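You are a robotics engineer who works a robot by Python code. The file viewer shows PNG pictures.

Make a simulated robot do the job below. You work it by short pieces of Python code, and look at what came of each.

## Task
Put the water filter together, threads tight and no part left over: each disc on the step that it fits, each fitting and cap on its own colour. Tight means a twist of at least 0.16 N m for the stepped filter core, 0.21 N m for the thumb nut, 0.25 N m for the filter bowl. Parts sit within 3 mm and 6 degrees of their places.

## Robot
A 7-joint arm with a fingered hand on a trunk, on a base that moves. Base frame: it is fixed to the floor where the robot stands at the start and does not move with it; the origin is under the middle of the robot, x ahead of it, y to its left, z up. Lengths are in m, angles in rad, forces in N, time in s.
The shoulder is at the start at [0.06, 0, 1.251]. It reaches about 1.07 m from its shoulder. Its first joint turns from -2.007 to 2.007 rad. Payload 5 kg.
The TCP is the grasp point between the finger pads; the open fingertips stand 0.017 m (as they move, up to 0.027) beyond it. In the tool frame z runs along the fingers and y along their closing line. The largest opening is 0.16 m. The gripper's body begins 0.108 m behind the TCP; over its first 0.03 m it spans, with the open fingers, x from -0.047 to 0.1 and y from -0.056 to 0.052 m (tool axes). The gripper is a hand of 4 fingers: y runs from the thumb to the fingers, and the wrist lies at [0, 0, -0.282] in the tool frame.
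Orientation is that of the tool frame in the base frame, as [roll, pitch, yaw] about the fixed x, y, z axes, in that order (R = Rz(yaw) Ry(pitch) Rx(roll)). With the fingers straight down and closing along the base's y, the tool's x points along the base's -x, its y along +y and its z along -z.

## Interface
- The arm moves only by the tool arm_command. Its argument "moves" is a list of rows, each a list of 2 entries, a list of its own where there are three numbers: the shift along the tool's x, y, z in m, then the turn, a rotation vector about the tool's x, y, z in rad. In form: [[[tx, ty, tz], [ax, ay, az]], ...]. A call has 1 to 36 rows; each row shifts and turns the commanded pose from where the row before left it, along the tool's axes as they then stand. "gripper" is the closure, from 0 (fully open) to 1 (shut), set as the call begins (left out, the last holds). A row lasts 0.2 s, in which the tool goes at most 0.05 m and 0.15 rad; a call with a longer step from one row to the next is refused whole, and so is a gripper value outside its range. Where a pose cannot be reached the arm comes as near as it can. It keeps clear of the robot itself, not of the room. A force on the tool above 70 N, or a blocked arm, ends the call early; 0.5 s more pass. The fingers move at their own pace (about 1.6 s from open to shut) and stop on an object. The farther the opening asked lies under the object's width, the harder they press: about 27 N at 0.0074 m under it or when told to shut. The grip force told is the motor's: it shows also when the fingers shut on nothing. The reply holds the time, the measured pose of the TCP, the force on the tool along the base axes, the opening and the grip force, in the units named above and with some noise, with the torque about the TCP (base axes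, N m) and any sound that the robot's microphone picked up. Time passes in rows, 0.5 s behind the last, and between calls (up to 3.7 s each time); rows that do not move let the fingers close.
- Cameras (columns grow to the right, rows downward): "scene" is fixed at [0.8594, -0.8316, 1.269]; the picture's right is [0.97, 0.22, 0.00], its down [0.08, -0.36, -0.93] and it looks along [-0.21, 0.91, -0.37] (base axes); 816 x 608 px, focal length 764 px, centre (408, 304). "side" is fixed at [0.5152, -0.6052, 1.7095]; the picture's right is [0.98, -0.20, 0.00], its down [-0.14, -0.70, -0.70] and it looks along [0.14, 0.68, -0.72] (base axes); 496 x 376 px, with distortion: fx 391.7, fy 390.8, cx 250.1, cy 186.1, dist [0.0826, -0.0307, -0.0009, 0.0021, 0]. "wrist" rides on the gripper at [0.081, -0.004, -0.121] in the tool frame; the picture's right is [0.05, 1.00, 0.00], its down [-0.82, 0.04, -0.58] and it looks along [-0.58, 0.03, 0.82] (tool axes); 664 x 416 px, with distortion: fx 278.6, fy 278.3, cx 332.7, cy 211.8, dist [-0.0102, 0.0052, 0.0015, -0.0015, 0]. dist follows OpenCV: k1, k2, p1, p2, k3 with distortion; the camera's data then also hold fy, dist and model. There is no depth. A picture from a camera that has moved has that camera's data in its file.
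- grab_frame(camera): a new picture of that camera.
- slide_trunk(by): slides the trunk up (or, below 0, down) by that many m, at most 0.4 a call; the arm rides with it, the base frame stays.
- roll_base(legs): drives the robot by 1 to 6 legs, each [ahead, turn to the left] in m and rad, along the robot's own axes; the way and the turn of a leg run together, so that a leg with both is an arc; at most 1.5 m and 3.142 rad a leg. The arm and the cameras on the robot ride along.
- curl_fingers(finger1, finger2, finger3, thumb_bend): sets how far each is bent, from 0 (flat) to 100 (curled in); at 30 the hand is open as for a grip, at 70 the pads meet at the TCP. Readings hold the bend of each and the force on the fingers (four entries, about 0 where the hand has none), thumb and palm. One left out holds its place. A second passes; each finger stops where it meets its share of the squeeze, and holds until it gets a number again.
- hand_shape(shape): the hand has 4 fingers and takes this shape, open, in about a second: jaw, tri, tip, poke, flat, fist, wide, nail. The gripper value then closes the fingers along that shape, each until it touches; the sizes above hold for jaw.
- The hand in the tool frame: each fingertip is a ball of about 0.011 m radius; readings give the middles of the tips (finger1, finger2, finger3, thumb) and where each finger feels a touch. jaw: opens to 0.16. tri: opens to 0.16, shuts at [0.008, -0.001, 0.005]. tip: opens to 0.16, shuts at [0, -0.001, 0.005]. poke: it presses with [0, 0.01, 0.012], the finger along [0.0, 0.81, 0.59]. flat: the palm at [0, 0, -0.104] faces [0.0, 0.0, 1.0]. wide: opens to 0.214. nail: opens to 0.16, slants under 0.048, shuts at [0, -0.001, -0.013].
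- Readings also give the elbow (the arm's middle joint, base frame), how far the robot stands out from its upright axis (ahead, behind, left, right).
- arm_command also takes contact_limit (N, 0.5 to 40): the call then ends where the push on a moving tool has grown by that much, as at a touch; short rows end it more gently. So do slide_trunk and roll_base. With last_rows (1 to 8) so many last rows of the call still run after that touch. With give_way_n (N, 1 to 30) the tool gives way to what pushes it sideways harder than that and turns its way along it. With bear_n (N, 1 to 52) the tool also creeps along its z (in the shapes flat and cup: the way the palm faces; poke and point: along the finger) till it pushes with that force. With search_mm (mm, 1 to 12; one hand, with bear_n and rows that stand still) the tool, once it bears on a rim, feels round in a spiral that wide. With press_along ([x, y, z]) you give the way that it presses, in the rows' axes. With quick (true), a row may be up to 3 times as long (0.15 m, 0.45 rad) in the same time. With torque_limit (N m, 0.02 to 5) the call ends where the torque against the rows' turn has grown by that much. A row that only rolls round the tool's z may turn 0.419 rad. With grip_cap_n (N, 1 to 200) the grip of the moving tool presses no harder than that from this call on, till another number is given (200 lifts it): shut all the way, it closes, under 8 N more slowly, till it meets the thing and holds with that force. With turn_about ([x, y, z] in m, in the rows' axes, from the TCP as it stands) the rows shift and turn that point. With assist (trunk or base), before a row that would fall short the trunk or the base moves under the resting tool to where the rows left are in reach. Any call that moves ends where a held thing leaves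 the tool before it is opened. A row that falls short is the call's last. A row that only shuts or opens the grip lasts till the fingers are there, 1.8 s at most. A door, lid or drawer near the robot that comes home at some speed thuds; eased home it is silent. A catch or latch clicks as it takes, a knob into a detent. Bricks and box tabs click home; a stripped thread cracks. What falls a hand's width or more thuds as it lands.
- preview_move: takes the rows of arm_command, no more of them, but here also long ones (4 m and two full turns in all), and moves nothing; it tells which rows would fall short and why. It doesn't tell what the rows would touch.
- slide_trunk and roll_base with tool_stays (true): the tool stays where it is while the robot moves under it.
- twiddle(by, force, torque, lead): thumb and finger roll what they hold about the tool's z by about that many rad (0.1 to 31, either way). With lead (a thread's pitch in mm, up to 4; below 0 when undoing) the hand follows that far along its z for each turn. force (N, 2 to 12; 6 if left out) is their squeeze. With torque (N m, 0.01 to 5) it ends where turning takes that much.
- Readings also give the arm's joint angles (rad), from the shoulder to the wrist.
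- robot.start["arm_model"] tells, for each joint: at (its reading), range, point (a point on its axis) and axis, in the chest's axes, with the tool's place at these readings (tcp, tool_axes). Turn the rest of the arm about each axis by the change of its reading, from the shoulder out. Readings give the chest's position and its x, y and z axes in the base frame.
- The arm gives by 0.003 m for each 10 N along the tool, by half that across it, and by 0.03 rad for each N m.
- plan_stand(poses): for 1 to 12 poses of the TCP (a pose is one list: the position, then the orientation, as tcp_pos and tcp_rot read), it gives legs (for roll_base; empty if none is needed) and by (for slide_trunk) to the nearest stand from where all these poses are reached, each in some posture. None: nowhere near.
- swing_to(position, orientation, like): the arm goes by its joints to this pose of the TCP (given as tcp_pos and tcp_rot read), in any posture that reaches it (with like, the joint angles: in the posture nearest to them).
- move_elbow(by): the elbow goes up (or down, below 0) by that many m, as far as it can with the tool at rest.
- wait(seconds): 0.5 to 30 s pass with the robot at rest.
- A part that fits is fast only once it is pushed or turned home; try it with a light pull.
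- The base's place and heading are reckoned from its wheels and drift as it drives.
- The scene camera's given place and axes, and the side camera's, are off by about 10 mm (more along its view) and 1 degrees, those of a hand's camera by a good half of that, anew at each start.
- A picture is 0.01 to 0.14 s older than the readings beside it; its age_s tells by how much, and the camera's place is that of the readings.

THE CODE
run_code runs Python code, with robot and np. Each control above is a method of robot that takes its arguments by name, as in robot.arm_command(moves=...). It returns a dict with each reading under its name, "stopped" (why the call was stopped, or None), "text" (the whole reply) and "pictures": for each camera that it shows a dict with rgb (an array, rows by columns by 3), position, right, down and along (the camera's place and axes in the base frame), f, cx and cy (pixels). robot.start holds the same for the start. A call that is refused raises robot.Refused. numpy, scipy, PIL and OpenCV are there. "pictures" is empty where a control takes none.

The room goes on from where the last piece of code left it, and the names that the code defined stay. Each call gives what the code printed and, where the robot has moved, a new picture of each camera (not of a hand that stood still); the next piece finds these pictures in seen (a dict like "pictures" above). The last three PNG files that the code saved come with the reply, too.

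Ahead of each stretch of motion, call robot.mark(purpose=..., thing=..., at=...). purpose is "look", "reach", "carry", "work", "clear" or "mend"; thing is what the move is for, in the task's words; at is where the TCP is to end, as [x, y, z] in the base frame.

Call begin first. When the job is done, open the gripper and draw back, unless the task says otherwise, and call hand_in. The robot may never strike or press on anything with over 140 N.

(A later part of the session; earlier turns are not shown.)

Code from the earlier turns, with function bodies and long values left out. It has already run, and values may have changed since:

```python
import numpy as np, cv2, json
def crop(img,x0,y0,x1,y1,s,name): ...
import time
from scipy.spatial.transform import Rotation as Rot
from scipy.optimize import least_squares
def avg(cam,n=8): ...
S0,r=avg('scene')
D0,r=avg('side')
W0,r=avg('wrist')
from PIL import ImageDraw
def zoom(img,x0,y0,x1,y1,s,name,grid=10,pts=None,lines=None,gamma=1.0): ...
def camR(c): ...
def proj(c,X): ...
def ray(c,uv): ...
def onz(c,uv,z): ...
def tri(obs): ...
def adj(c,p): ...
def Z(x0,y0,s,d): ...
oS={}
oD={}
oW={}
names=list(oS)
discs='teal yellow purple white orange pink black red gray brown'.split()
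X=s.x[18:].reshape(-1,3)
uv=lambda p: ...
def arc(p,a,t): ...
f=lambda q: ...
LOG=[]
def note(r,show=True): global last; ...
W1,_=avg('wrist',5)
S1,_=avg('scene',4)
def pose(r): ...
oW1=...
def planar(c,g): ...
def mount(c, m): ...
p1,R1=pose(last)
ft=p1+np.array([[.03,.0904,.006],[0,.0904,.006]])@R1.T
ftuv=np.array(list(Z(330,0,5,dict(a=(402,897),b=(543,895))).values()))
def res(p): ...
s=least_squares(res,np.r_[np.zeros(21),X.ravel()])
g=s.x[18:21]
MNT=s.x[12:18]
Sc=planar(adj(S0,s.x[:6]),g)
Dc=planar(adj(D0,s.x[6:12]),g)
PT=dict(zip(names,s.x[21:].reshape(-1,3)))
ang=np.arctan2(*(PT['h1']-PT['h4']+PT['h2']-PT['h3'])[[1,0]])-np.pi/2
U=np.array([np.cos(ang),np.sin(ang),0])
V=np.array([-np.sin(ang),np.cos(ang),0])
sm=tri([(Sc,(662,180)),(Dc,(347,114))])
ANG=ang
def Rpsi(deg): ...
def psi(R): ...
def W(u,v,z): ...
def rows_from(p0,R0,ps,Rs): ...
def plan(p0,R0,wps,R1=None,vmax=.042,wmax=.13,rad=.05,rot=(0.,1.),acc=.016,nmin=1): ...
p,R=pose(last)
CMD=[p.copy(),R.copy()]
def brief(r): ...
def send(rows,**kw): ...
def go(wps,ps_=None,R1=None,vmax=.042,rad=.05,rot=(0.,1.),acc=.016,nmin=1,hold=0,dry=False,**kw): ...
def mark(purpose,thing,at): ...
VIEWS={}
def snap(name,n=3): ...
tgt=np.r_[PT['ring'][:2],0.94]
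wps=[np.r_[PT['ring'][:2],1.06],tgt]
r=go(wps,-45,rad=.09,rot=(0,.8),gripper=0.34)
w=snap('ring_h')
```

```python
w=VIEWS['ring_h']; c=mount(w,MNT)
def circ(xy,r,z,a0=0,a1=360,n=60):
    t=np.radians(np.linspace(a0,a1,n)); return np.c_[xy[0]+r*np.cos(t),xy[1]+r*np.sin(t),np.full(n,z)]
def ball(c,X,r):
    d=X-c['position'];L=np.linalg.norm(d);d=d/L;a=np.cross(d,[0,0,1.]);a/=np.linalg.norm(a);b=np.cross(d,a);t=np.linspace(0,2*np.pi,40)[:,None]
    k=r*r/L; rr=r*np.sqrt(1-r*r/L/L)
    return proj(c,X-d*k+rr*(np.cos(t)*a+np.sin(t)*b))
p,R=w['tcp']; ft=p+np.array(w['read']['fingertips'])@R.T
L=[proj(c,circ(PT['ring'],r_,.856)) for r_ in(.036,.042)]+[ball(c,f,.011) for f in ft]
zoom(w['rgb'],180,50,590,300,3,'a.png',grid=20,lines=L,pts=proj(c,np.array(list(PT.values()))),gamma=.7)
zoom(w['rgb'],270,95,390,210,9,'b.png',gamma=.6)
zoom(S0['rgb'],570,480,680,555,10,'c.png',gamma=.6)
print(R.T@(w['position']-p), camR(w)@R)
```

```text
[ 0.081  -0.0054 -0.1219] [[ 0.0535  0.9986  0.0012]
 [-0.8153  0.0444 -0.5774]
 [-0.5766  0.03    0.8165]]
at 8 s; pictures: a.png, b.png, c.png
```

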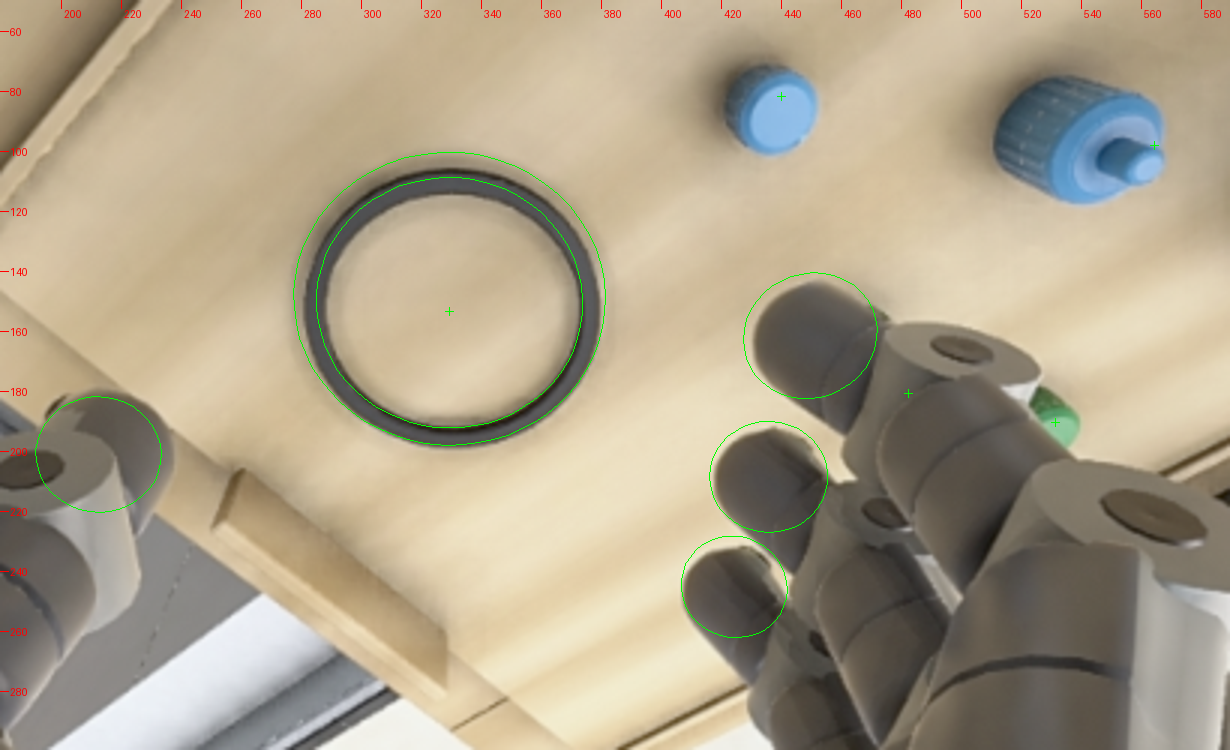

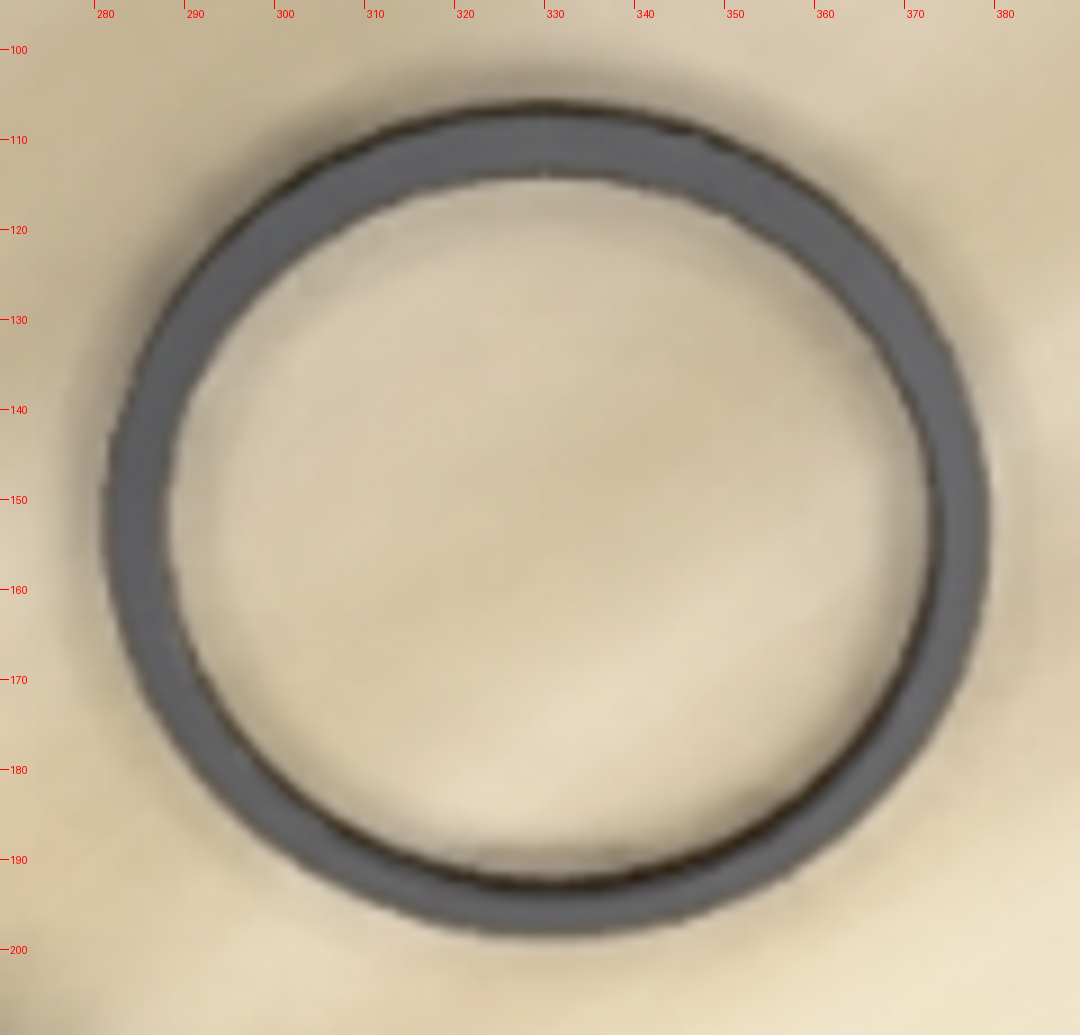

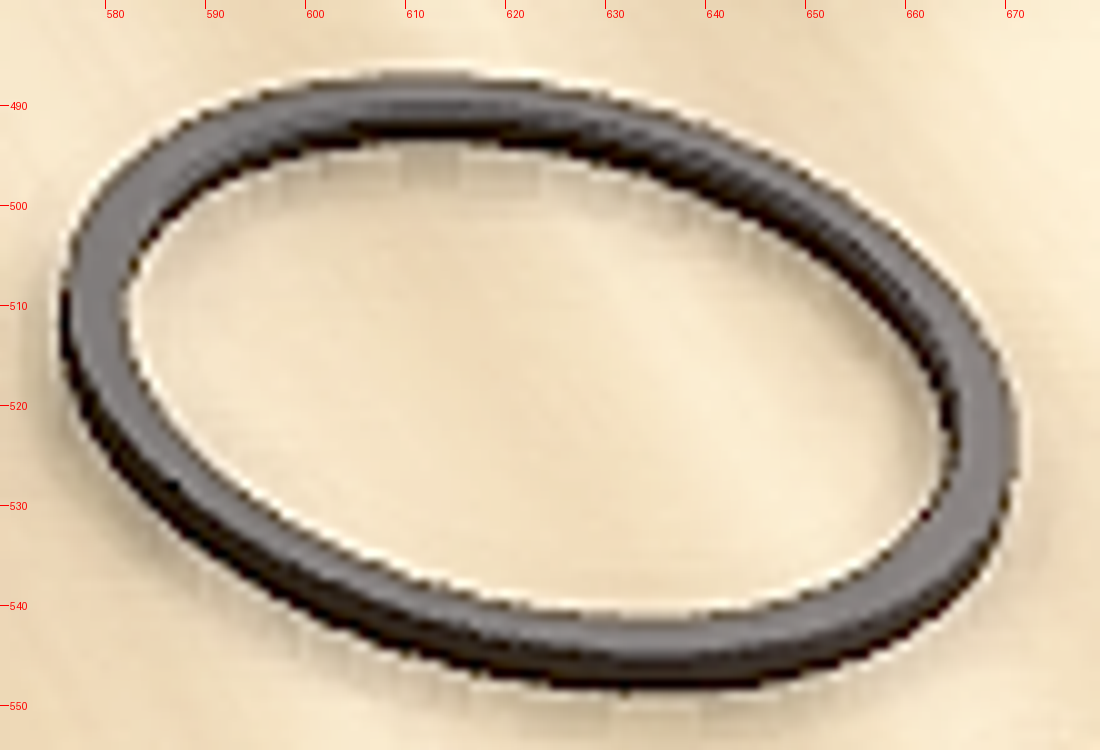

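```python
from scipy.ndimage import map_coordinates, gaussian_filter
TT=np.linspace(0,2*np.pi,120,endpoint=False); CS=np.c_[np.cos(TT),np.sin(TT),0*TT]
def cpts(q): # q=(x,y,z,r)
    return np.array(q[:3])+q[3]*CS
def outline(c,kind,circles,n=48):
    ph=np.linspace(0,2*np.pi,n,endpoint=False)
    P=[proj(c,cpts(q)) for q in circles]
    if kind=='hole':
        ok,poly=cv2.intersectConvexConvex(cv2.convexHull(P[0].astype(np.float32)),cv2.convexHull(P[1].astype(np.float32))); poly=poly.reshape(-1,2).astype(float)
    else:
        A=np.vstack(P); poly=A[cv2.convexHull(A.astype(np.float32),returnPoints=False).ravel()]
    poly=np.vstack([poly,poly[:1]]); seg=np.diff(poly,axis=0); L=np.linalg.norm(seg,axis=1); keep=L>1e-6; poly=poly[:-1][keep];seg=seg[keep];L=L[keep]
    sl=np.r_[0,np.cumsum(L)]; n=int(np.clip(sl[-1]/2.0,16,n)); s=(np.arange(n)+.5)/n*sl[-1]; i=np.searchsorted(sl,s)-1
    pts=poly[i]+seg[i]*((s-sl[i])/L[i])[:,None]; nr=np.c_[seg[i,1],-seg[i,0]]/L[i][:,None]
    nr*=np.sign(((pts-poly.mean(0))*nr).sum(1))[:,None]
    return pts,nr
def support(c,kind,circles,nr):
    H=np.array([(proj(c,cpts(q))@nr.T).max(0) for q in circles])
    return H.min(0) if kind=='hole' else H.max(0)
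def chan(img,mode):
    f=img.astype(float)
    if mode=='rgb': return f
    if mode=='lum': return f.mean(2,keepdims=True)*1.7
    s=f.sum(2,keepdims=True)+30
    return f/s*400
def find_edges(img,pts,nr,k=3.,mode='rgb',thr=8,pol=0):
    F=chan(img,mode); t=np.arange(-k-1,k+1.01,.25); tg=np.c_[-nr[:,1],nr[:,0]]
    prof=0
    for o in(-.6,0,.6):
        xy=pts[:,None,:]+t[None,:,None]*nr[:,None,:]+o*tg[:,None,:]
        prof=prof+np.stack([map_coordinates(F[...,ch],[xy[...,1],xy[...,0]],order=1,mode='nearest') for ch in range(F.shape[2])],-1)/3
    prof=gaussian_filter(prof,(0,1.6,0)); d=np.gradient(prof,.25,axis=1)
    g=np.linalg.norm(d,axis=2) if pol==0 else np.maximum(pol*d.sum(2)/np.sqrt(d.shape[2]),0)
    gi=g[:,4:-4]; j=gi.argmax(1)+4; I=np.arange(len(j)); a,b,c_=g[I,j-1],g[I,j],g[I,j+1]
    off=t[j]+.25*np.clip(.5*(a-c_)/(a-2*b+c_-1e-9),-1,1)
    ok=(b>thr)&(j>4)&(j<len(t)-5)
    e=pts+off[:,None]*nr
    ok&=(e[:,0]>2)&(e[:,1]>2)&(e[:,0]<img.shape[1]-3)&(e[:,1]<img.shape[0]-3)
    return e,ok
# ---- parameters
G=dict(zt=.850,zh=.8715,ring_ri=.0355,ring_ro=.041,ring_h=.004,cap_r=.0095,cap_h=.014,fit_r=.0125,fit_h=.027,fit_H=.038,bnip=.004,gnip=.0052,
       core_r=.0265,core_h=.018,core_H=.123,core_sr=.004,bowl_r=.0415,bowl_sk=.016,bowl_H=.127,bowl_t=.004,knob_r=.0175,knob_H=.141,vent_H=.151,vent_r=.004,
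       disc_r=.029,disc_h=.0092,zt2=.850,col_r=.035,col_ri=.031,col_h=.02,port_R=.0125,port_H=.015,stud_H=.015,nut_r=.015,nut_h=.012,rcap_r=.008,rcap_h=.014)
for n in names: G[n+'_x'],G[n+'_y']=PT[n][:2]
for i,n in enumerate(discs): G[n+'_hr']=.0195-.00145*i
def C(g,n,z,r): return (g[n+'_x'],g[n+'_y'],z,r)
FE={}
FE['ring_o']=('hull',lambda g:[C(g,'ring',g['zt']+h,g['ring_ro']) for h in(0,g['ring_h'])],dict(mode='rgb',pol=1))
FE['ring_i']=('hole',lambda g:[C(g,'ring',g['zt']+h,g['ring_ri']) for h in(0,g['ring_h'])],dict(mode='rgb',pol=-1))
def cyl(n,z0,z1,r,ch=.001): return lambda g:[C(g,n,z0(g),g[r]),C(g,n,z1(g)-ch,g[r]),C(g,n,z1(g),g[r]-ch)]
for n in('bcap','gcap'): FE[n]=('hull',cyl(n,lambda g:g['zt'],lambda g:g['zt']+g['cap_h'],'cap_r'),dict(mode='chroma',thr=5))
for n in('bfit','gfit'): FE[n]=('hull',cyl(n,lambda g:g['zt'],lambda g:g['zt']+g['fit_h'],'fit_r',.002),dict(mode='chroma',thr=5))
FE['core_f']=('hull',cyl('core',lambda g:g['zt'],lambda g:g['zt']+g['core_h'],'core_r'),dict(mode='chroma',thr=3))
FE['bowl_sk']=('hull',cyl('vent',lambda g:g['zt'],lambda g:g['zt']+g['bowl_sk'],'bowl_r',0),dict(mode='rgb',pol=1))
FE['bowl_top']=('hull',cyl('vent',lambda g:g['zt']+g['bowl_H']-g['bowl_t'],lambda g:g['zt']+g['bowl_H'],'bowl_r',0),dict(mode='rgb',pol=1))
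for n in discs:
    FE[n]=('hull',cyl(n,lambda g:g['zt2'],lambda g:g['zt2']+g['disc_h'],'disc_r',.0005),dict(mode='rgb'))
FE['collar']=('hull',cyl('stud',lambda g:g['zh'],lambda g:g['zh']+g['col_h'],'col_r',0),dict(mode='rgb'))
CAM={}   # name -> base cam dict, kind
NOMP=np.array([0.081,-0.004,-0.121])
def orth(M): u,_,v=np.linalg.svd(M); return u@v
NOMR=orth(np.mean([camR(w)@w['tcp'][1] for w in VIEWS.values()]+[camR(W0)@pose(robot.start)[1]],0))
def fused(w):
    p1,R1=w['tcp']; R2=camR(w).T@NOMR; R=orth(R1+R2); p2=w['position']-R@NOMP
    return (p1+p2)/2,R
def wcam(w,p,R,m):
    c=dict(w); c['position']=p+R@NOMP; c['right'],c['down'],c['along']=NOMR@R.T; return mount(c,m)
for i in range(6):
    G['m%d'%i]=MNT[i]; G['S%d'%i]=0.; G['D%d'%i]=0.
Sb,Db=dict(Sc),dict(Dc)
def vec(g,pre): return np.array([g.get(pre+str(i),0.) for i in range(6)])
def toolpose(g,v):
    w=VIEWS[v]; p,R=w.setdefault('fz',fused(w)); d=vec(g,v+':'); return p+d[:3],Rot.from_rotvec(d[3:]).as_matrix()@R
def getcam(g,v):
    if v[0]=='S' : return adj(Sb,vec(g,'S'))
    if v[0]=='D' : return adj(Db,vec(g,'D'))
    p,R=toolpose(g,v); return wcam(VIEWS[v],p,R,vec(g,'m'))
IMG={'S':S0['rgb'],'D':D0['rgb']}
def img(v): return IMG[v] if v in IMG else VIEWS[v]['rgb']
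def show(v,feats,box,s,name,gamma=.7,g=None,pts=None):
    g=g or G; c=getcam(g,v); L=[]
    for f in feats:
        k,fn,_=FE[f]; p,_n=outline(c,k,fn(g)); L.append(np.vstack([p,p[:1]]))
    if pts is None: pts=[q for (vv,f),(e,nr) in EOBS.items() if vv==v and f in feats for q in e]
    im=zoom(img(v),*box,s,None,grid=20,lines=L,gamma=gamma); d=ImageDraw.Draw(im)
    for q in pts:
        X,Y=(q[0]-max(int(box[0]),0)+.5)*s,(q[1]-max(int(box[1]),0)+.5)*s; d.ellipse([X-1.5,Y-1.5,X+1.5,Y+1.5],fill=(255,0,255))
    if name: im.save(name)
    return im
EOBS={}
def detect(v,f,k=3,sect=None,g=None,mask=None,**kw):
    g=g or G; c=getcam(g,v); kind,fn,o=FE[f]; p,nr=outline(c,kind,fn(g)); o=dict(o); o.update(kw)
    e,ok=find_edges(img(v),p,nr,k,**o)
    if sect is not None:   # keep normals whose picture angle (0 right, 90 down) lies in the sectors
        a=np.degrees(np.arctan2(nr[:,1],nr[:,0])); m=np.zeros(len(a),bool)
        for a0,a1 in sect: m|=((a-a0)%360)<=(a1-a0)
        ok&=m
    if mask is not None: ok&=mask(e)
    EOBS[(v,f)]=(e[ok],nr[ok])
POBS={}
PF={n:(lambda g,n=n,zf=zf:np.array([g[n+'_x'],g[n+'_y'],zf(g)])) for n,zf in dict(
   core=lambda g:g['zt']+g['core_H'],vent=lambda g:g['zt']+g['vent_H'],bfit=lambda g:g['zt']+g['fit_H'],gfit=lambda g:g['zt']+g['fit_H'],
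   bcap=lambda g:g['zt']+g['cap_h'],gcap=lambda g:g['zt']+g['cap_h'],stud=lambda g:g['zh']+g['stud_H'],bport=lambda g:g['zh']+g['port_H'],gport=lambda g:g['zh']+g['port_H'],
   nut=lambda g:g['zt2']+g['nut_h'],rcap=lambda g:g['zt2']+g['rcap_h'],**{h:(lambda g:g['zh']) for h in('h1','h2','h3','h4')},**{d:(lambda g:g['zt2']+g['disc_h']) for d in discs}).items()}
for v,o in(('S',oS),('D',oD),('W1',oW1),('ring_h',Z(180,50,3,dict(bcap=(778,115),bfit=(1146,164),gcap=(1059,427))))):
    for n,q in o.items():
        if n in PF: POBS[(v,n)]=(np.array(q),.5)
EXTRA=[]
G0=dict(G)
def resid(g,views=None):
    cams={}; out=[]
    def cam(v):
        if v not in cams: cams[v]=getcam(g,v)
        return cams[v]
    for (v,f),(e,nr) in EOBS.items():
        if len(e)==0 or (views and v not in views): continue
        kind,fn,_=FE[f]; r=((e*nr).sum(1)-support(cam(v),kind,fn(g),nr))/.35
        out.append(np.sign(r)*np.sqrt(2*np.log1p(r*r/2))*min(1,np.sqrt(14/len(e))))
    for (v,n),(q,sg) in POBS.items():
        if views and v not in views: continue
        out.append((proj(cam(v),PF[n](g))[0]-q)/sg)
    for fn in EXTRA: out.append(np.atleast_1d(fn(g)))
    return np.concatenate(out)
def prior(k):
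    if ':' in k: return 0.,(.0006 if int(k[-1])<3 else .0015)
    if k[0]=='m' and k[1:].isdigit(): return 0.,(.004,.004,.008,.008,.008,.008)[int(k[1])]
    if k[0] in'SD' and k[1:].isdigit(): return 0.,(.01 if int(k[1])<3 else .015)
    return G0.get(k,G.get(k)),(.02 if k.endswith(('_x','_y')) or k[0]=='z' else .003)
def solve(keys,views=None,nfev=12,cov=False):
    pr=np.array([prior(k) for k in keys]); x0=np.array([G.get(k,0.) for k in keys])
    def f(x):
        g=dict(G); g.update(zip(keys,x)); return np.r_[resid(g,views),(x-pr[:,0])/pr[:,1]]
    s=least_squares(f,x0,x_scale=1e-3,diff_step=None,max_nfev=nfev); G.update(zip(keys,s.x))
    sd=np.sqrt(np.diag(np.linalg.inv(s.jac.T@s.jac))); return s.cost,len(s.fun),dict(zip(keys,sd))
def vk(v): return [v+':%d'%i for i in range(6)]
def fingertip_obs(v,uvs,sg=.7):
    w=VIEWS[v]; tips=np.array(w['read']['fingertips'])
    def fn(g): 
        c=wcam(w,np.zeros(3),np.eye(3),vec(g,'m')); return ((proj(c,tips[:len(uvs)])-uvs)/sg).ravel()
    EXTRA.append(fn)
fingertip_obs('ring_h',np.array(list(Z(180,50,3,dict(a=(815,341),b=(771,479),c=(736,594))).values())),1.5)
EXTRA.append(lambda g:(g['zt']-g['zt2'])/.0003)
EXTRA.append(lambda g:((proj(getcam(g,'S'),ft1)-ftuv)/1.2).ravel()); ft1=p1+np.array([[.03,.0904,.006],[0,.0904,.006]])@R1.T
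keys=[k for k in G if not k.endswith('_hr')]+vk('W1')+vk('ring_h')
t=time.time(); print(solve(keys)[:2],time.time()-t)
def det0(k):
    for v in('S','D','W1','ring_h'):
        for f in('ring_o','ring_i'): detect(v,f,k if f=='ring_o' or v!='D' else 1.5)
        for f in('bcap','gcap','bfit','gfit'):
            if (v,f) in(('ring_h','gcap'),('ring_h','gfit'),('W1','bcap')): continue
            detect(v,f,k)
det0(3)
show('S',list(FE),(480,260,720,560),4,'a.png'); show('W1',list(FE),(180,110,460,330),5,'b.png'); show('ring_h',list(FE),(260,0,664,220),3,'c.png')
print({k:round(v,4) for k,v in G.items() if not k.endswith(('_x','_y','_hr'))})
```

```text
(np.float64(19.33317060148341), 260) 1.680692195892334
{'zt': np.float64(0.8514), 'zh': np.float64(0.8725), 'ring_ri': np.float64(0.0355), 'ring_ro': np.float64(0.041), 'ring_h': np.float64(0.004), 'cap_r': np.float64(0.0095), 'cap_h': np.float64(0.0141), 'fit_r': np.float64(0.0125), 'fit_h': np.float64(0.027), 'fit_H': np.float64(0.037), 'bnip': np.float64(0.004), 'gnip': np.float64(0.0052), 'core_r': np.float64(0.0265), 'core_h': np.float64(0.018), 'core_H': np.float64(0.1229), 'core_sr': np.float64(0.004), 'bowl_r': np.float64(0.0415), 'bowl_sk': np.float64(0.016), 'bowl_H': np.float64(0.127), 'bowl_t': np.float64(0.004), 'knob_r': np.float64(0.0175), 'knob_H': np.float64(0.141), 'vent_H': np.float64(0.1508), 'vent_r': np.float64(0.004), 'disc_r': np.float64(0.029), 'disc_h': np.float64(0.0101), 'zt2': np.float64(0.8514), 'col_r': np.float64(0.035), 'col_ri': np.float64(0.031), 'col_h': np.float64(0.02), 'port_R': np.float64(0.0125), 'port_H': np.float64(0.0156), 'stud_H': np.float64(0.0147), 'nut_r': np.float64(0.015), 'nut_h': np.float64(0.0118), 'rcap_r': np.float64(0.008), 'rcap_h': np.float64(0.0147), 'm0': np.float64(0.0001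), 'S0': np.float64(0.0037), 'D0': np.float64(0.0006), 'm1': np.float64(-0.0045), 'S1': np.float64(-0.0065), 'D1': np.float64(-0.0089), 'm2': np.float64(-0.0125), 'S2': np.float64(-0.0012), 'D2': np.float64(0.0006), 'm3': np.float64(-0.0024), 'S3': np.float64(0.0042), 'D3': np.float64(0.0045), 'm4': np.float64(0.0014), 'S4': np.float64(-0.0027), 'D4': np.float64(-0.0025), 'm5': np.float64(0.0024), 'S5': np.float64(0.0038), 'D5': np.float64(0.0042), 'W1:0': np.float64(-0.0001), 'W1:1': np.float64(0.0001), 'W1:2': np.float64(-0.0002), 'W1:3': np.float64(-0.0), 'W1:4': np.float64(-0.0002), 'W1:5': np.float64(0.0009), 'ring_h:0': np.float64(-0.0001), 'ring_h:1': np.float64(-0.0), 'ring_h:2': np.float64(0.0003), 'ring_h:3': np.float64(0.0002), 'ring_h:4': np.float64(-0.0001), 'ring_h:5': np.float64(-0.001)}
at 8 s; pictures: a.png, b.png, c.png
```

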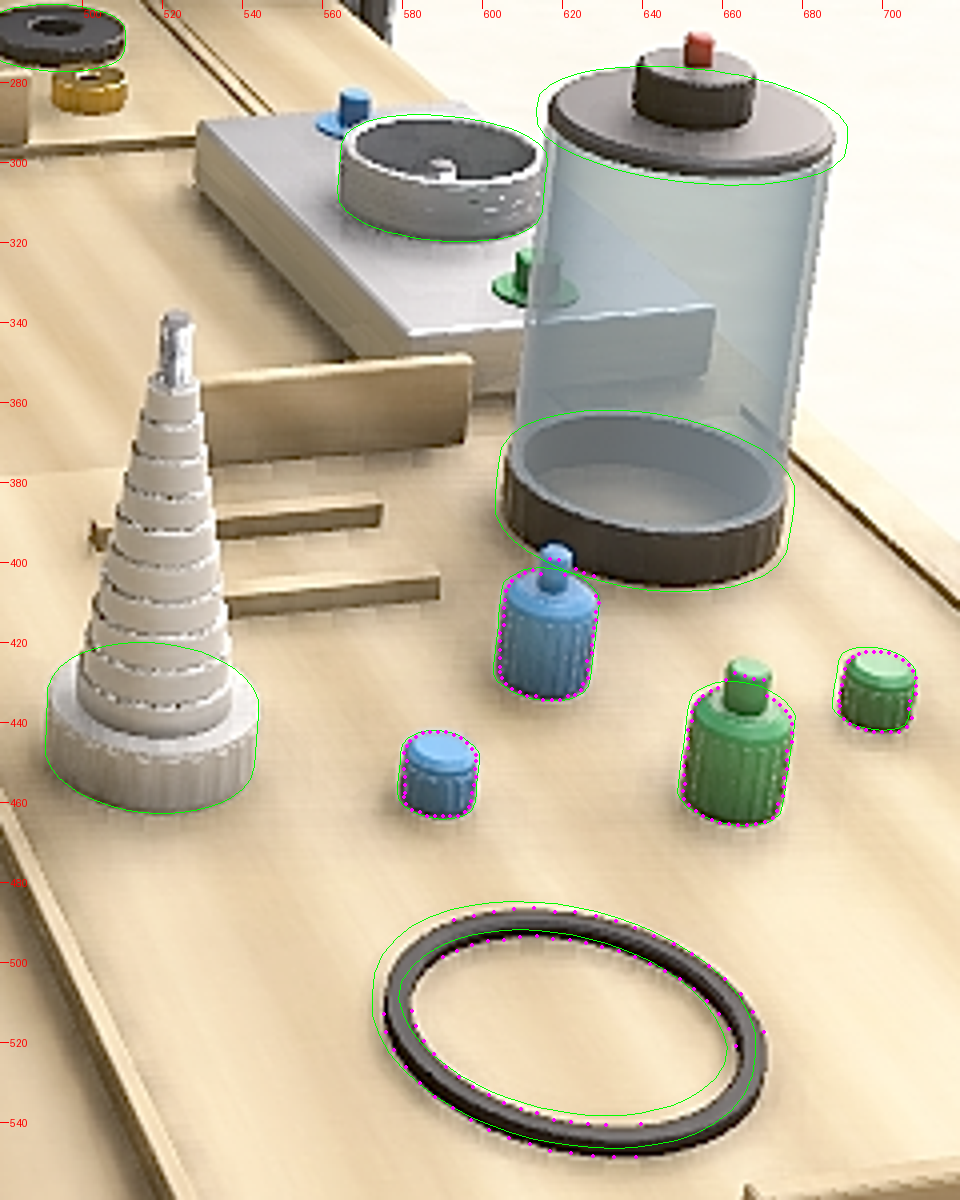

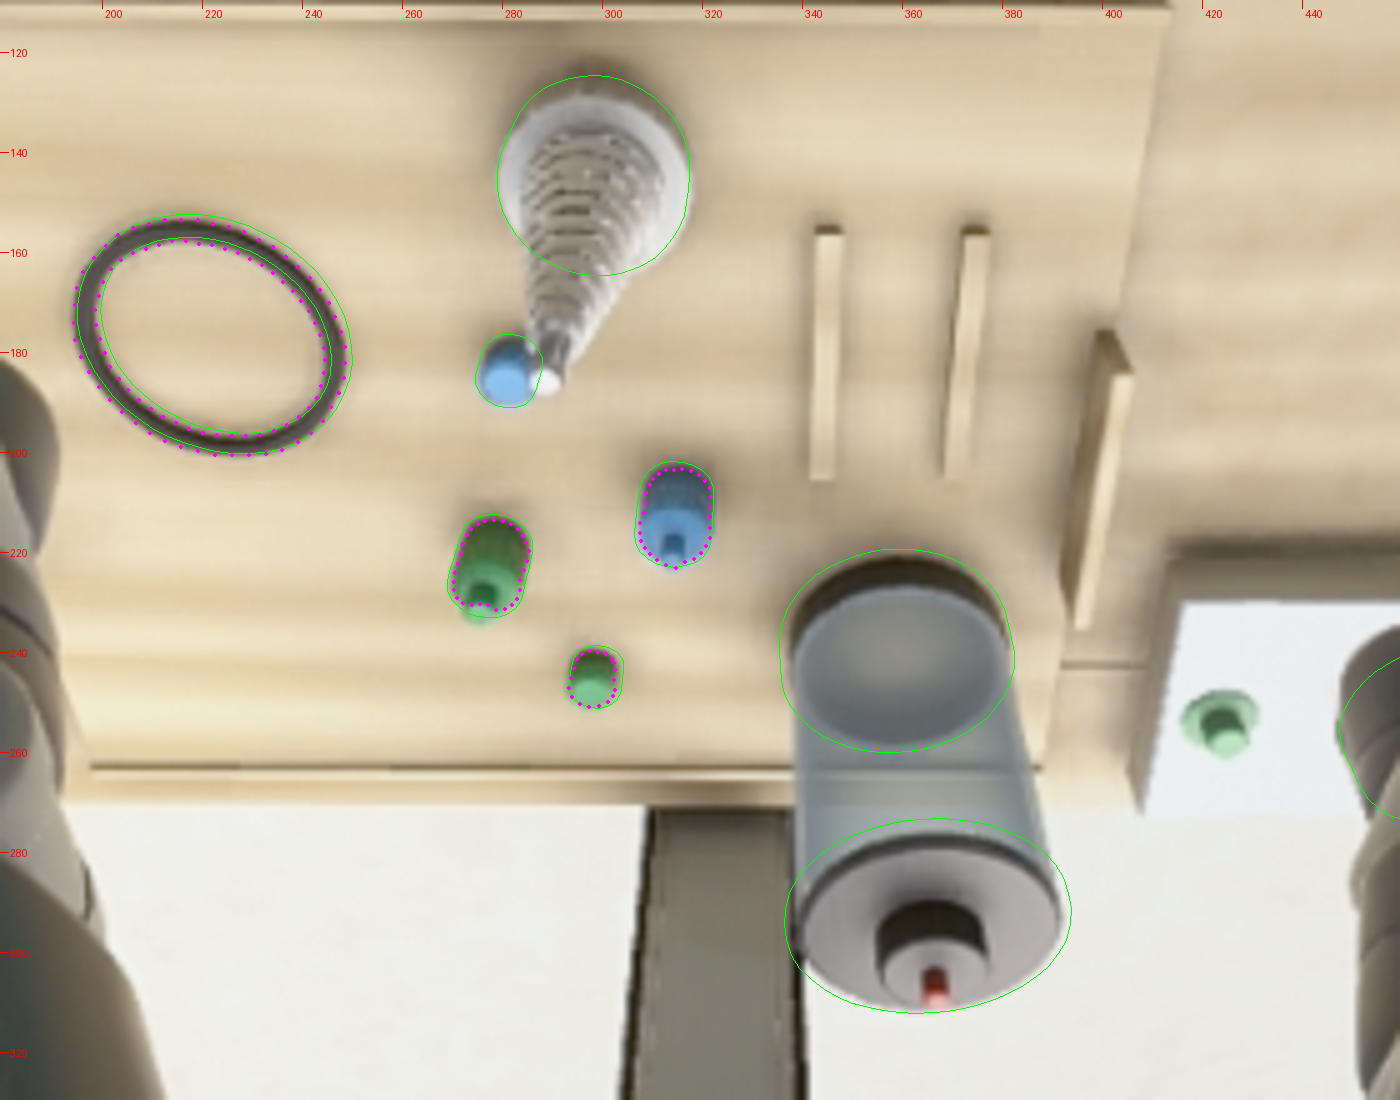

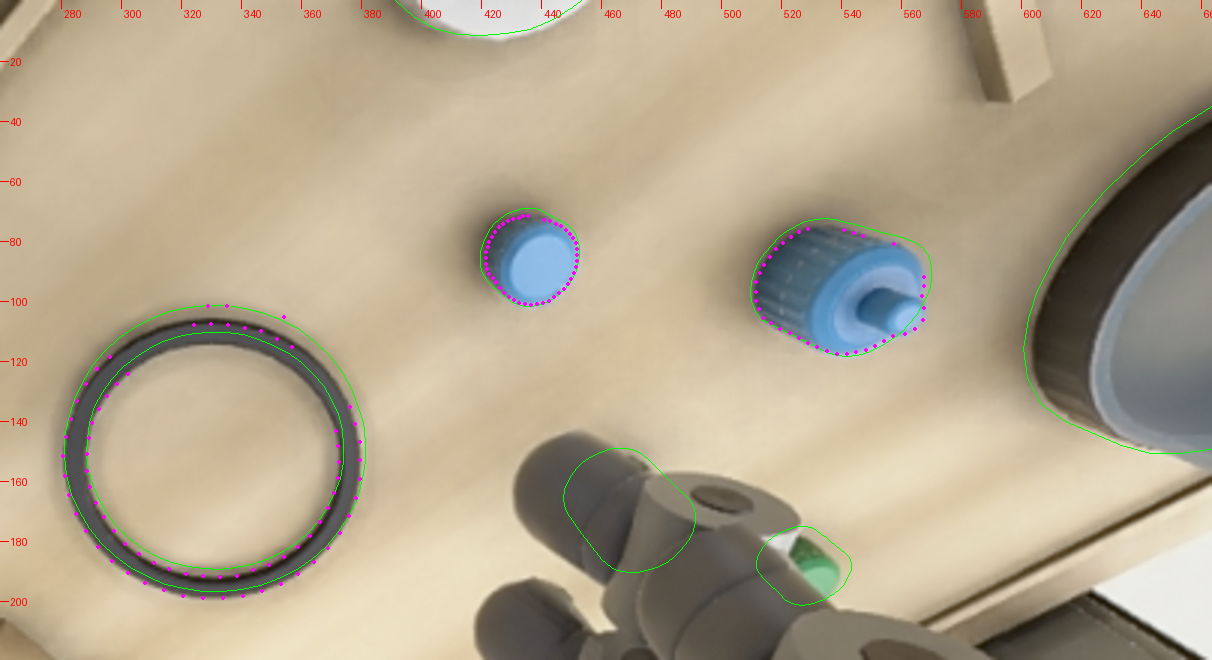

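```python
G.update(bowl_r=.039,bowl_H=.128,ring_ro=.040,ring_ri=.0345,cap_r=.0088,fit_r=.0118,fit_h=.025,core_h=.017,col_r=.034)
G['ring_x']+=.0007;G['ring_y']-=.002
G['bowl_tr']=.0385;G0['bowl_tr']=.0385
FE['bowl_top']=('hull',cyl('vent',lambda g:g['zt']+g['bowl_H']-g['bowl_t'],lambda g:g['zt']+g['bowl_H'],'bowl_tr',0),dict(mode='rgb',pol=1))
def nonip(v,f):
    c=getcam(G,v); t=proj(c,[C(G,f,G['zt']+G['fit_H']-.003,0)[:3]])[0]; sc=c['f']/((np.array(C(G,f,.88,0)[:3])-c['position'])@c['along'])
    return lambda e:np.linalg.norm(e-t,axis=1)>.009*sc
def det0(k):
    for v in('S','D','W1','ring_h'):
        for f in('ring_o','ring_i'): detect(v,f,k if v!='D' else 1.5)
        for f in('bcap','gcap','bfit','gfit'):
            if (v,f) in(('ring_h','gcap'),('ring_h','gfit'),('W1','bcap')): continue
            detect(v,f,k,mask=nonip(v,f) if 'fit' in f else None)
    detect('S','bowl_sk',k,[(0,110),(150,185)]);detect('D','bowl_sk',k,[(30,190)]);detect('W1','bowl_sk',k,[(190,345)]);detect('ring_h','bowl_sk',k,[(130,260)])
    detect('S','bowl_top',k,[(-70,255)]);detect('D','bowl_top',k);detect('W1','bowl_top',k,[(-150,50)])
    detect('S','core_f',k,[(-40,220)]);detect('W1','core_f',k,[(-30,40),(140,200)]);detect('ring_h','core_f',k,[(40,140)])
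    detect('S','collar',min(k,2),[(60,190)],pol=1)
    for d in discs:
        if d!='orange': detect('S',d,min(k,2),mode='rgb' if d in('black','gray') else 'chroma',thr=4)
        if d!='purple': detect('D',d,min(k,2),mode='rgb' if d in('black','gray') else 'chroma',thr=4)
    for d in('pink','orange','black'): detect('W1',d,k,mode='rgb' if d in('black','gray') else 'chroma',thr=4)
keys=[k for k in G if not k.endswith('_hr') and ':' not in k]+vk('W1')+vk('ring_h')
for k in(4,2.5,1.5):
    t=time.time();det0(k); cst,n,sd=solve(keys,nfev=8); print(cst,n,time.time()-t)
show('S',list(FE),(480,260,720,560),4,'a.png'); show('W1',list(FE),(180,110,460,330),5,'b.png'); show('ring_h',list(FE),(260,0,664,220),3,'c.png')
def rep(ks,sd=None): print(', '.join('%s=%.1f'%(k,G[k]*1e3)+('(%.1f)'%(sd[k]*1e3) if sd and k in sd else '') for k in ks))
rep(keys,sd)
```

```text
272.5101555528815 1918 10.066200971603394
274.80460537447425 1912 9.832515478134155
234.56198000183517 1894 6.365869760513306
zt=850.2(1.4), zh=870.8(1.4), ring_ri=35.4(0.1), ring_ro=41.0(0.2), ring_h=3.6(0.2), cap_r=8.6(0.1), cap_h=14.1(0.2), fit_r=11.4(0.1), fit_h=26.4(0.3), fit_H=37.0(0.3), bnip=4.0(3.0), gnip=5.2(3.0), core_r=26.8(0.1), core_h=18.9(0.7), core_H=123.3(0.6), core_sr=4.0(3.0), bowl_r=39.5(0.2), bowl_sk=16.0(3.0), bowl_H=127.6(0.5), bowl_t=3.5(0.5), knob_r=17.5(3.0), knob_H=141.0(3.0), vent_H=150.9(0.7), vent_r=4.0(3.0), disc_r=28.6(0.1), disc_h=8.2(0.2), zt2=850.3(1.4), col_r=34.6(0.6), col_ri=31.0(3.0), col_h=20.0(3.0), port_R=12.5(3.0), port_H=15.8(0.9), stud_H=15.6(0.8), nut_r=15.0(3.0), nut_h=11.0(1.5), rcap_r=8.0(3.0), rcap_h=13.6(1.5), yellow_x=468.8(2.1), yellow_y=517.0(3.1), red_x=548.8(2.1), red_y=535.6(3.0), teal_x=635.7(2.1), teal_y=581.0(3.1), brown_x=686.4(1.9), brown_y=497.8(2.8), purple_x=511.0(1.8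), purple_y=416.4(2.7), gray_x=610.4(1.7), gray_y=402.2(2.5), white_x=555.3(1.6), white_y=357.8(2.4), black_x=724.7(1.6), black_y=388.7(2.3), orange_x=668.3(1.4), orange_y=313.7(2.1), pink_x=585.4(1.3), pink_y=259.7(2.0), nut_x=747.0(1.6), nut_y=323.5(3.7), rcap_x=584.2(2.1), rcap_y=456.2(4.4), core_x=822.1(0.7), core_y=-153.4(0.7), bfit_x=920.2(0.9), bfit_y=-89.7(0.9), gfit_x=965.6(1.0), gfit_y=-139.1(0.9), bcap_x=894.1(0.8), bcap_y=-156.1(0.8), gcap_x=1004.4(1.2), gcap_y=-88.2(1.0), ring_x=925.2(0.9), ring_y=-244.9(0.8), vent_x=949.0(1.1), vent_y=7.3(1.1), stud_x=885.2(1.3), stud_y=192.4(2.1), bport_x=852.3(1.5), bport_y=258.6(2.7), gport_x=915.3(1.3), gport_y=118.8(1.8), h1_x=796.6(1.5), h1_y=255.8(2.5), h2_x=892.5(1.7), h2_y=302.0(2.7), h3_x=974.1(1.4), h3_y=124.3(1.7), h4_x=878.7(1.1), h4_y=79.4(1.5), m0=0.1(0.7), S0=3.8(2.2), D0=-0.2(2.7), m1=-3.9(0.6), S1=-8.0(2.1), D1=-9.1(2.2), m2=-12.4(0.9), S2=0.9(1.1), D2=2.3(2.7), m3=0.1(1.9), S3=2.1(0.8), D3=3.5(2.0), m4=1.3(2.1), S4=-3.4(0.8), D4=-1.8(2.1), m5=-0.1(2.6), S5=3.8(2.9), D5=3.9(2.9), bowl_tr=38.2(0.3), W1:0=-0.0(0.5), W1:1=0.1(0.5), W1:2=-0.4(0.5), W1:3=-0.1(1.3), W1:4=-0.4(1.4), W1:5=0.0(1.1), ring_h:0=-0.1(0.5), ring_h:1=-0.1(0.5), ring_h:2=0.6(0.5), ring_h:3=0.4(1.3), ring_h:4=0.0(1.4), ring_h:5=-0.1(1.1)
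at 8 s; pictures: a.png, b.png, c.png
```

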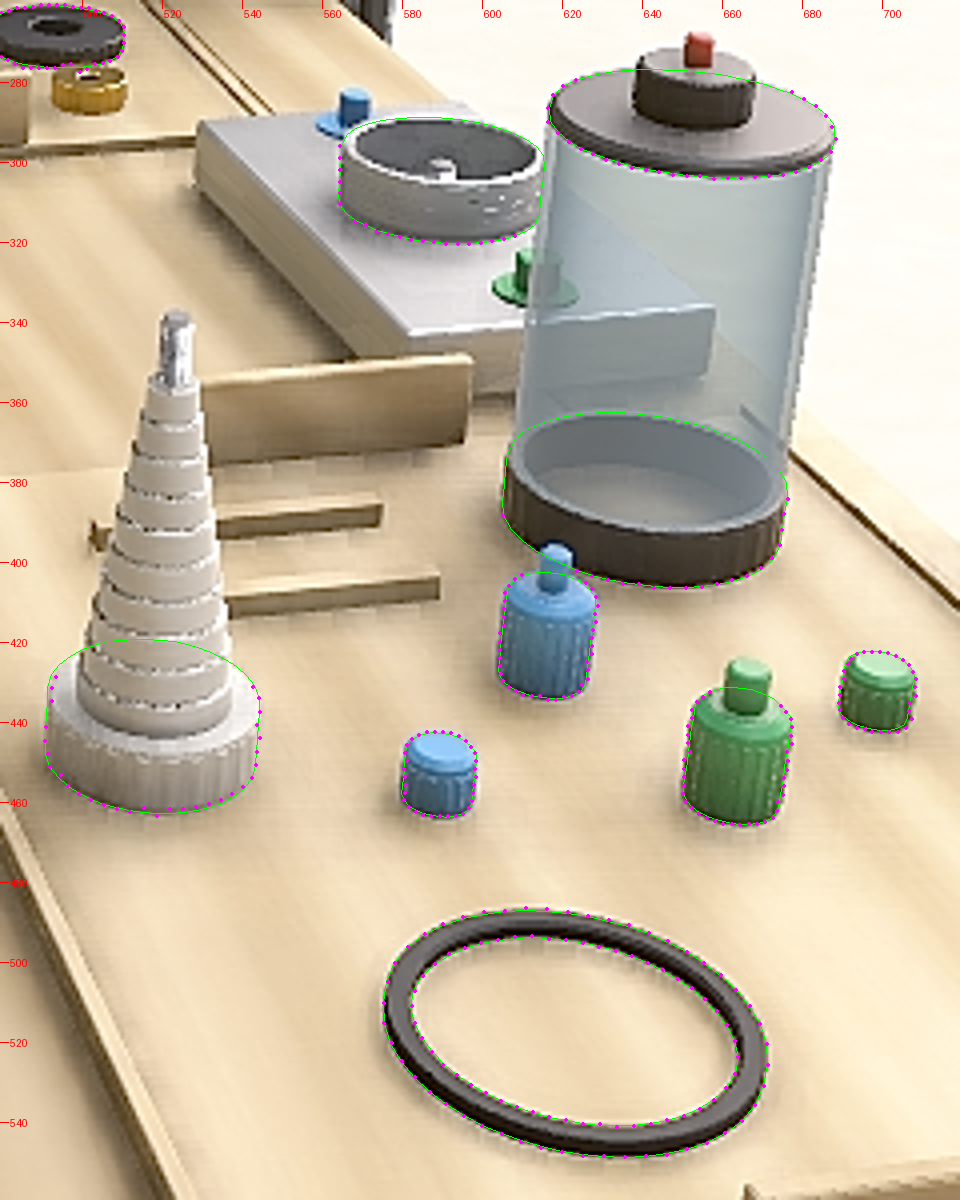

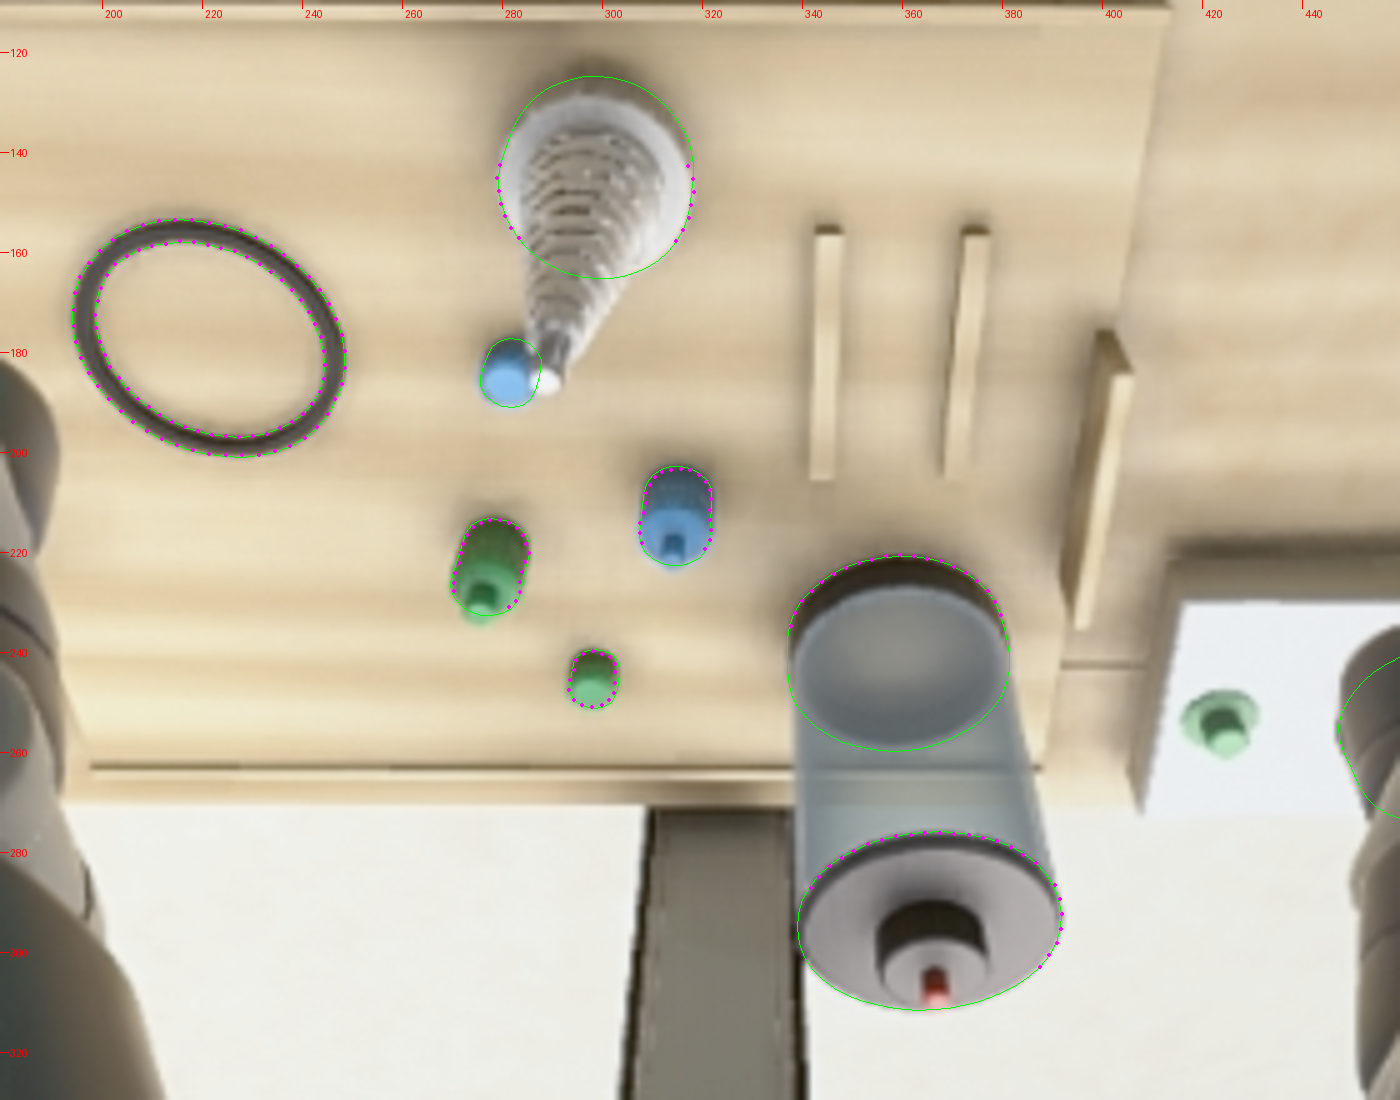

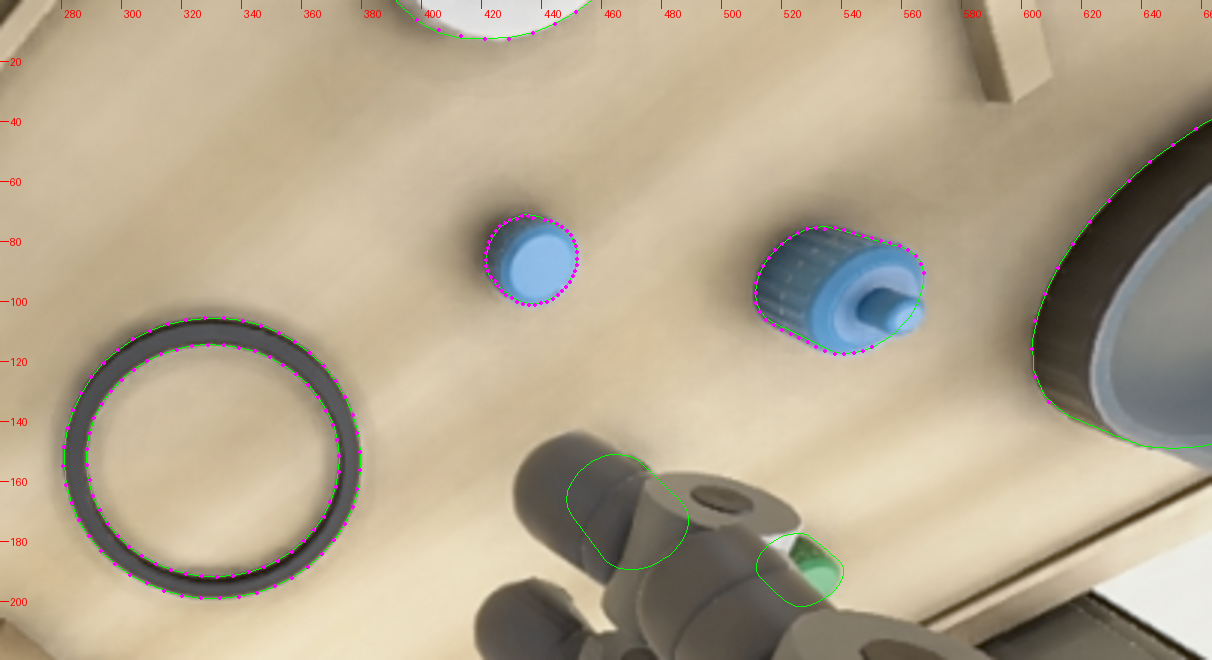

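```python
def rebase(v): CMD[0],CMD[1]=toolpose(G,v)
def xy(n): return np.array([G[n+'_x'],G[n+'_y']])
Z0=[[0,0,0],[0,0,0]]
rebase('ring_h'); print(CMD[0],CMD[1][:2,2],psi(CMD[1]))
mark('reach','sealing ring',np.r_[xy('ring'),.868])
r=go([np.r_[xy('ring'),.873]],-45,acc=.012)
w=snap('ring_l')
r=send([Z0]*3,bear_n=4)
print(r['text'])
w=snap('ring_c')
```

```text
[ 0.9204 -0.2424  0.9397] [-0.0044  0.0008] -45.151304166868016
t 9.1 stop: None | tcp [ 0.927  -0.2445  0.8747] uv [ 0.7399 -0.6097] psi -45.2 tilt [ 0.0013 -0.0022] | d_cmd mm [1.8265 0.4445 1.7   ]
   F [0.4, 0.2, 0.0] M [0.02, 0.0, 0.0] open 0.1035 grip 0.1 ff [0.1, 0.0, 0.1, 0.1, 0.0, 0.1] j7 -2.014
   tips [[0.0299, 0.0625, 0.0073], [-0.0004, 0.0631, 0.0072], [-0.0294, 0.0632, 0.0071], [-0.0002, -0.0667, 0.0045]] {"joints allow a turn about the tool's z of": [5.76, -1.396]}
t 10.1 stop: None | tcp [ 0.9264 -0.2446  0.8686] uv [ 0.7393 -0.6095] psi -45.1 tilt [ 0.0025 -0.0048] | d_cmd mm [ 1.2265  0.3445 -4.4   ]
   F [-1.0, 0.4, 0.5] M [0.03, 0.01, -0.01] open 0.1035 grip 0.0 ff [0.0, 0.1, 0.0, 0.0, 0.0, 0.0] j7 -2.012
   tips [[0.0299, 0.0625, 0.0073], [-0.0004, 0.0631, 0.0072], [-0.0294, 0.0632, 0.0071], [-0.0002, -0.0667, 0.0045]] {'mean force': [-0.07, 0.1, -0.54], "joints allow a turn about the tool's z of": [5.76, -1.396]}
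clock: 10.1
tcp_pos: [0.9264, -0.2446, 0.8686]
tcp_rot: [-3.138, 0.004, 2.785]
contact_force: [-1.0, 0.4, 0.5]
mean force: [-0.07, 0.1, -0.54]
moment: [0.03, 0.01, -0.01]
opening: 0.1035
grasp_force: 0.0
shape: jaw
bend: [44.0, 44.0, 44.0, 45.0]
finger forces: [0.0, 0.1, 0.0, 0.0, 0.0, 0.0]
fingertips: [[0.0299, 0.0625, 0.0073], [-0.0004, 0.0631, 0.0072], [-0.0294, 0.0632, 0.0071], [-0.0002, -0.0667, 0.0045]]
joint angles: [0.482, 1.121, -0.328, 1.246, 0.138, 0.974, -2.012]
elbow: [0.6449, -0.0925, 1.3848]
joints allow a turn about the tool's z of: [5.76, -1.396]
trunk travel left (down, up): [-0.86, 0.13]
robot x, y, heading: [0.2276, -0.0582, 0.367]
stands out: [0.677, 0.302, 0.345, 0.503]
chest position: [0.2299, -0.0587, 1.2506]
chest axes: [[0.9346, 0.3557, -0.0001], [-0.3557, 0.9346, 0.0001], [0.0001, -0.0001, 1.0]]
at 10 s; pictures: scene, wrist, side
```

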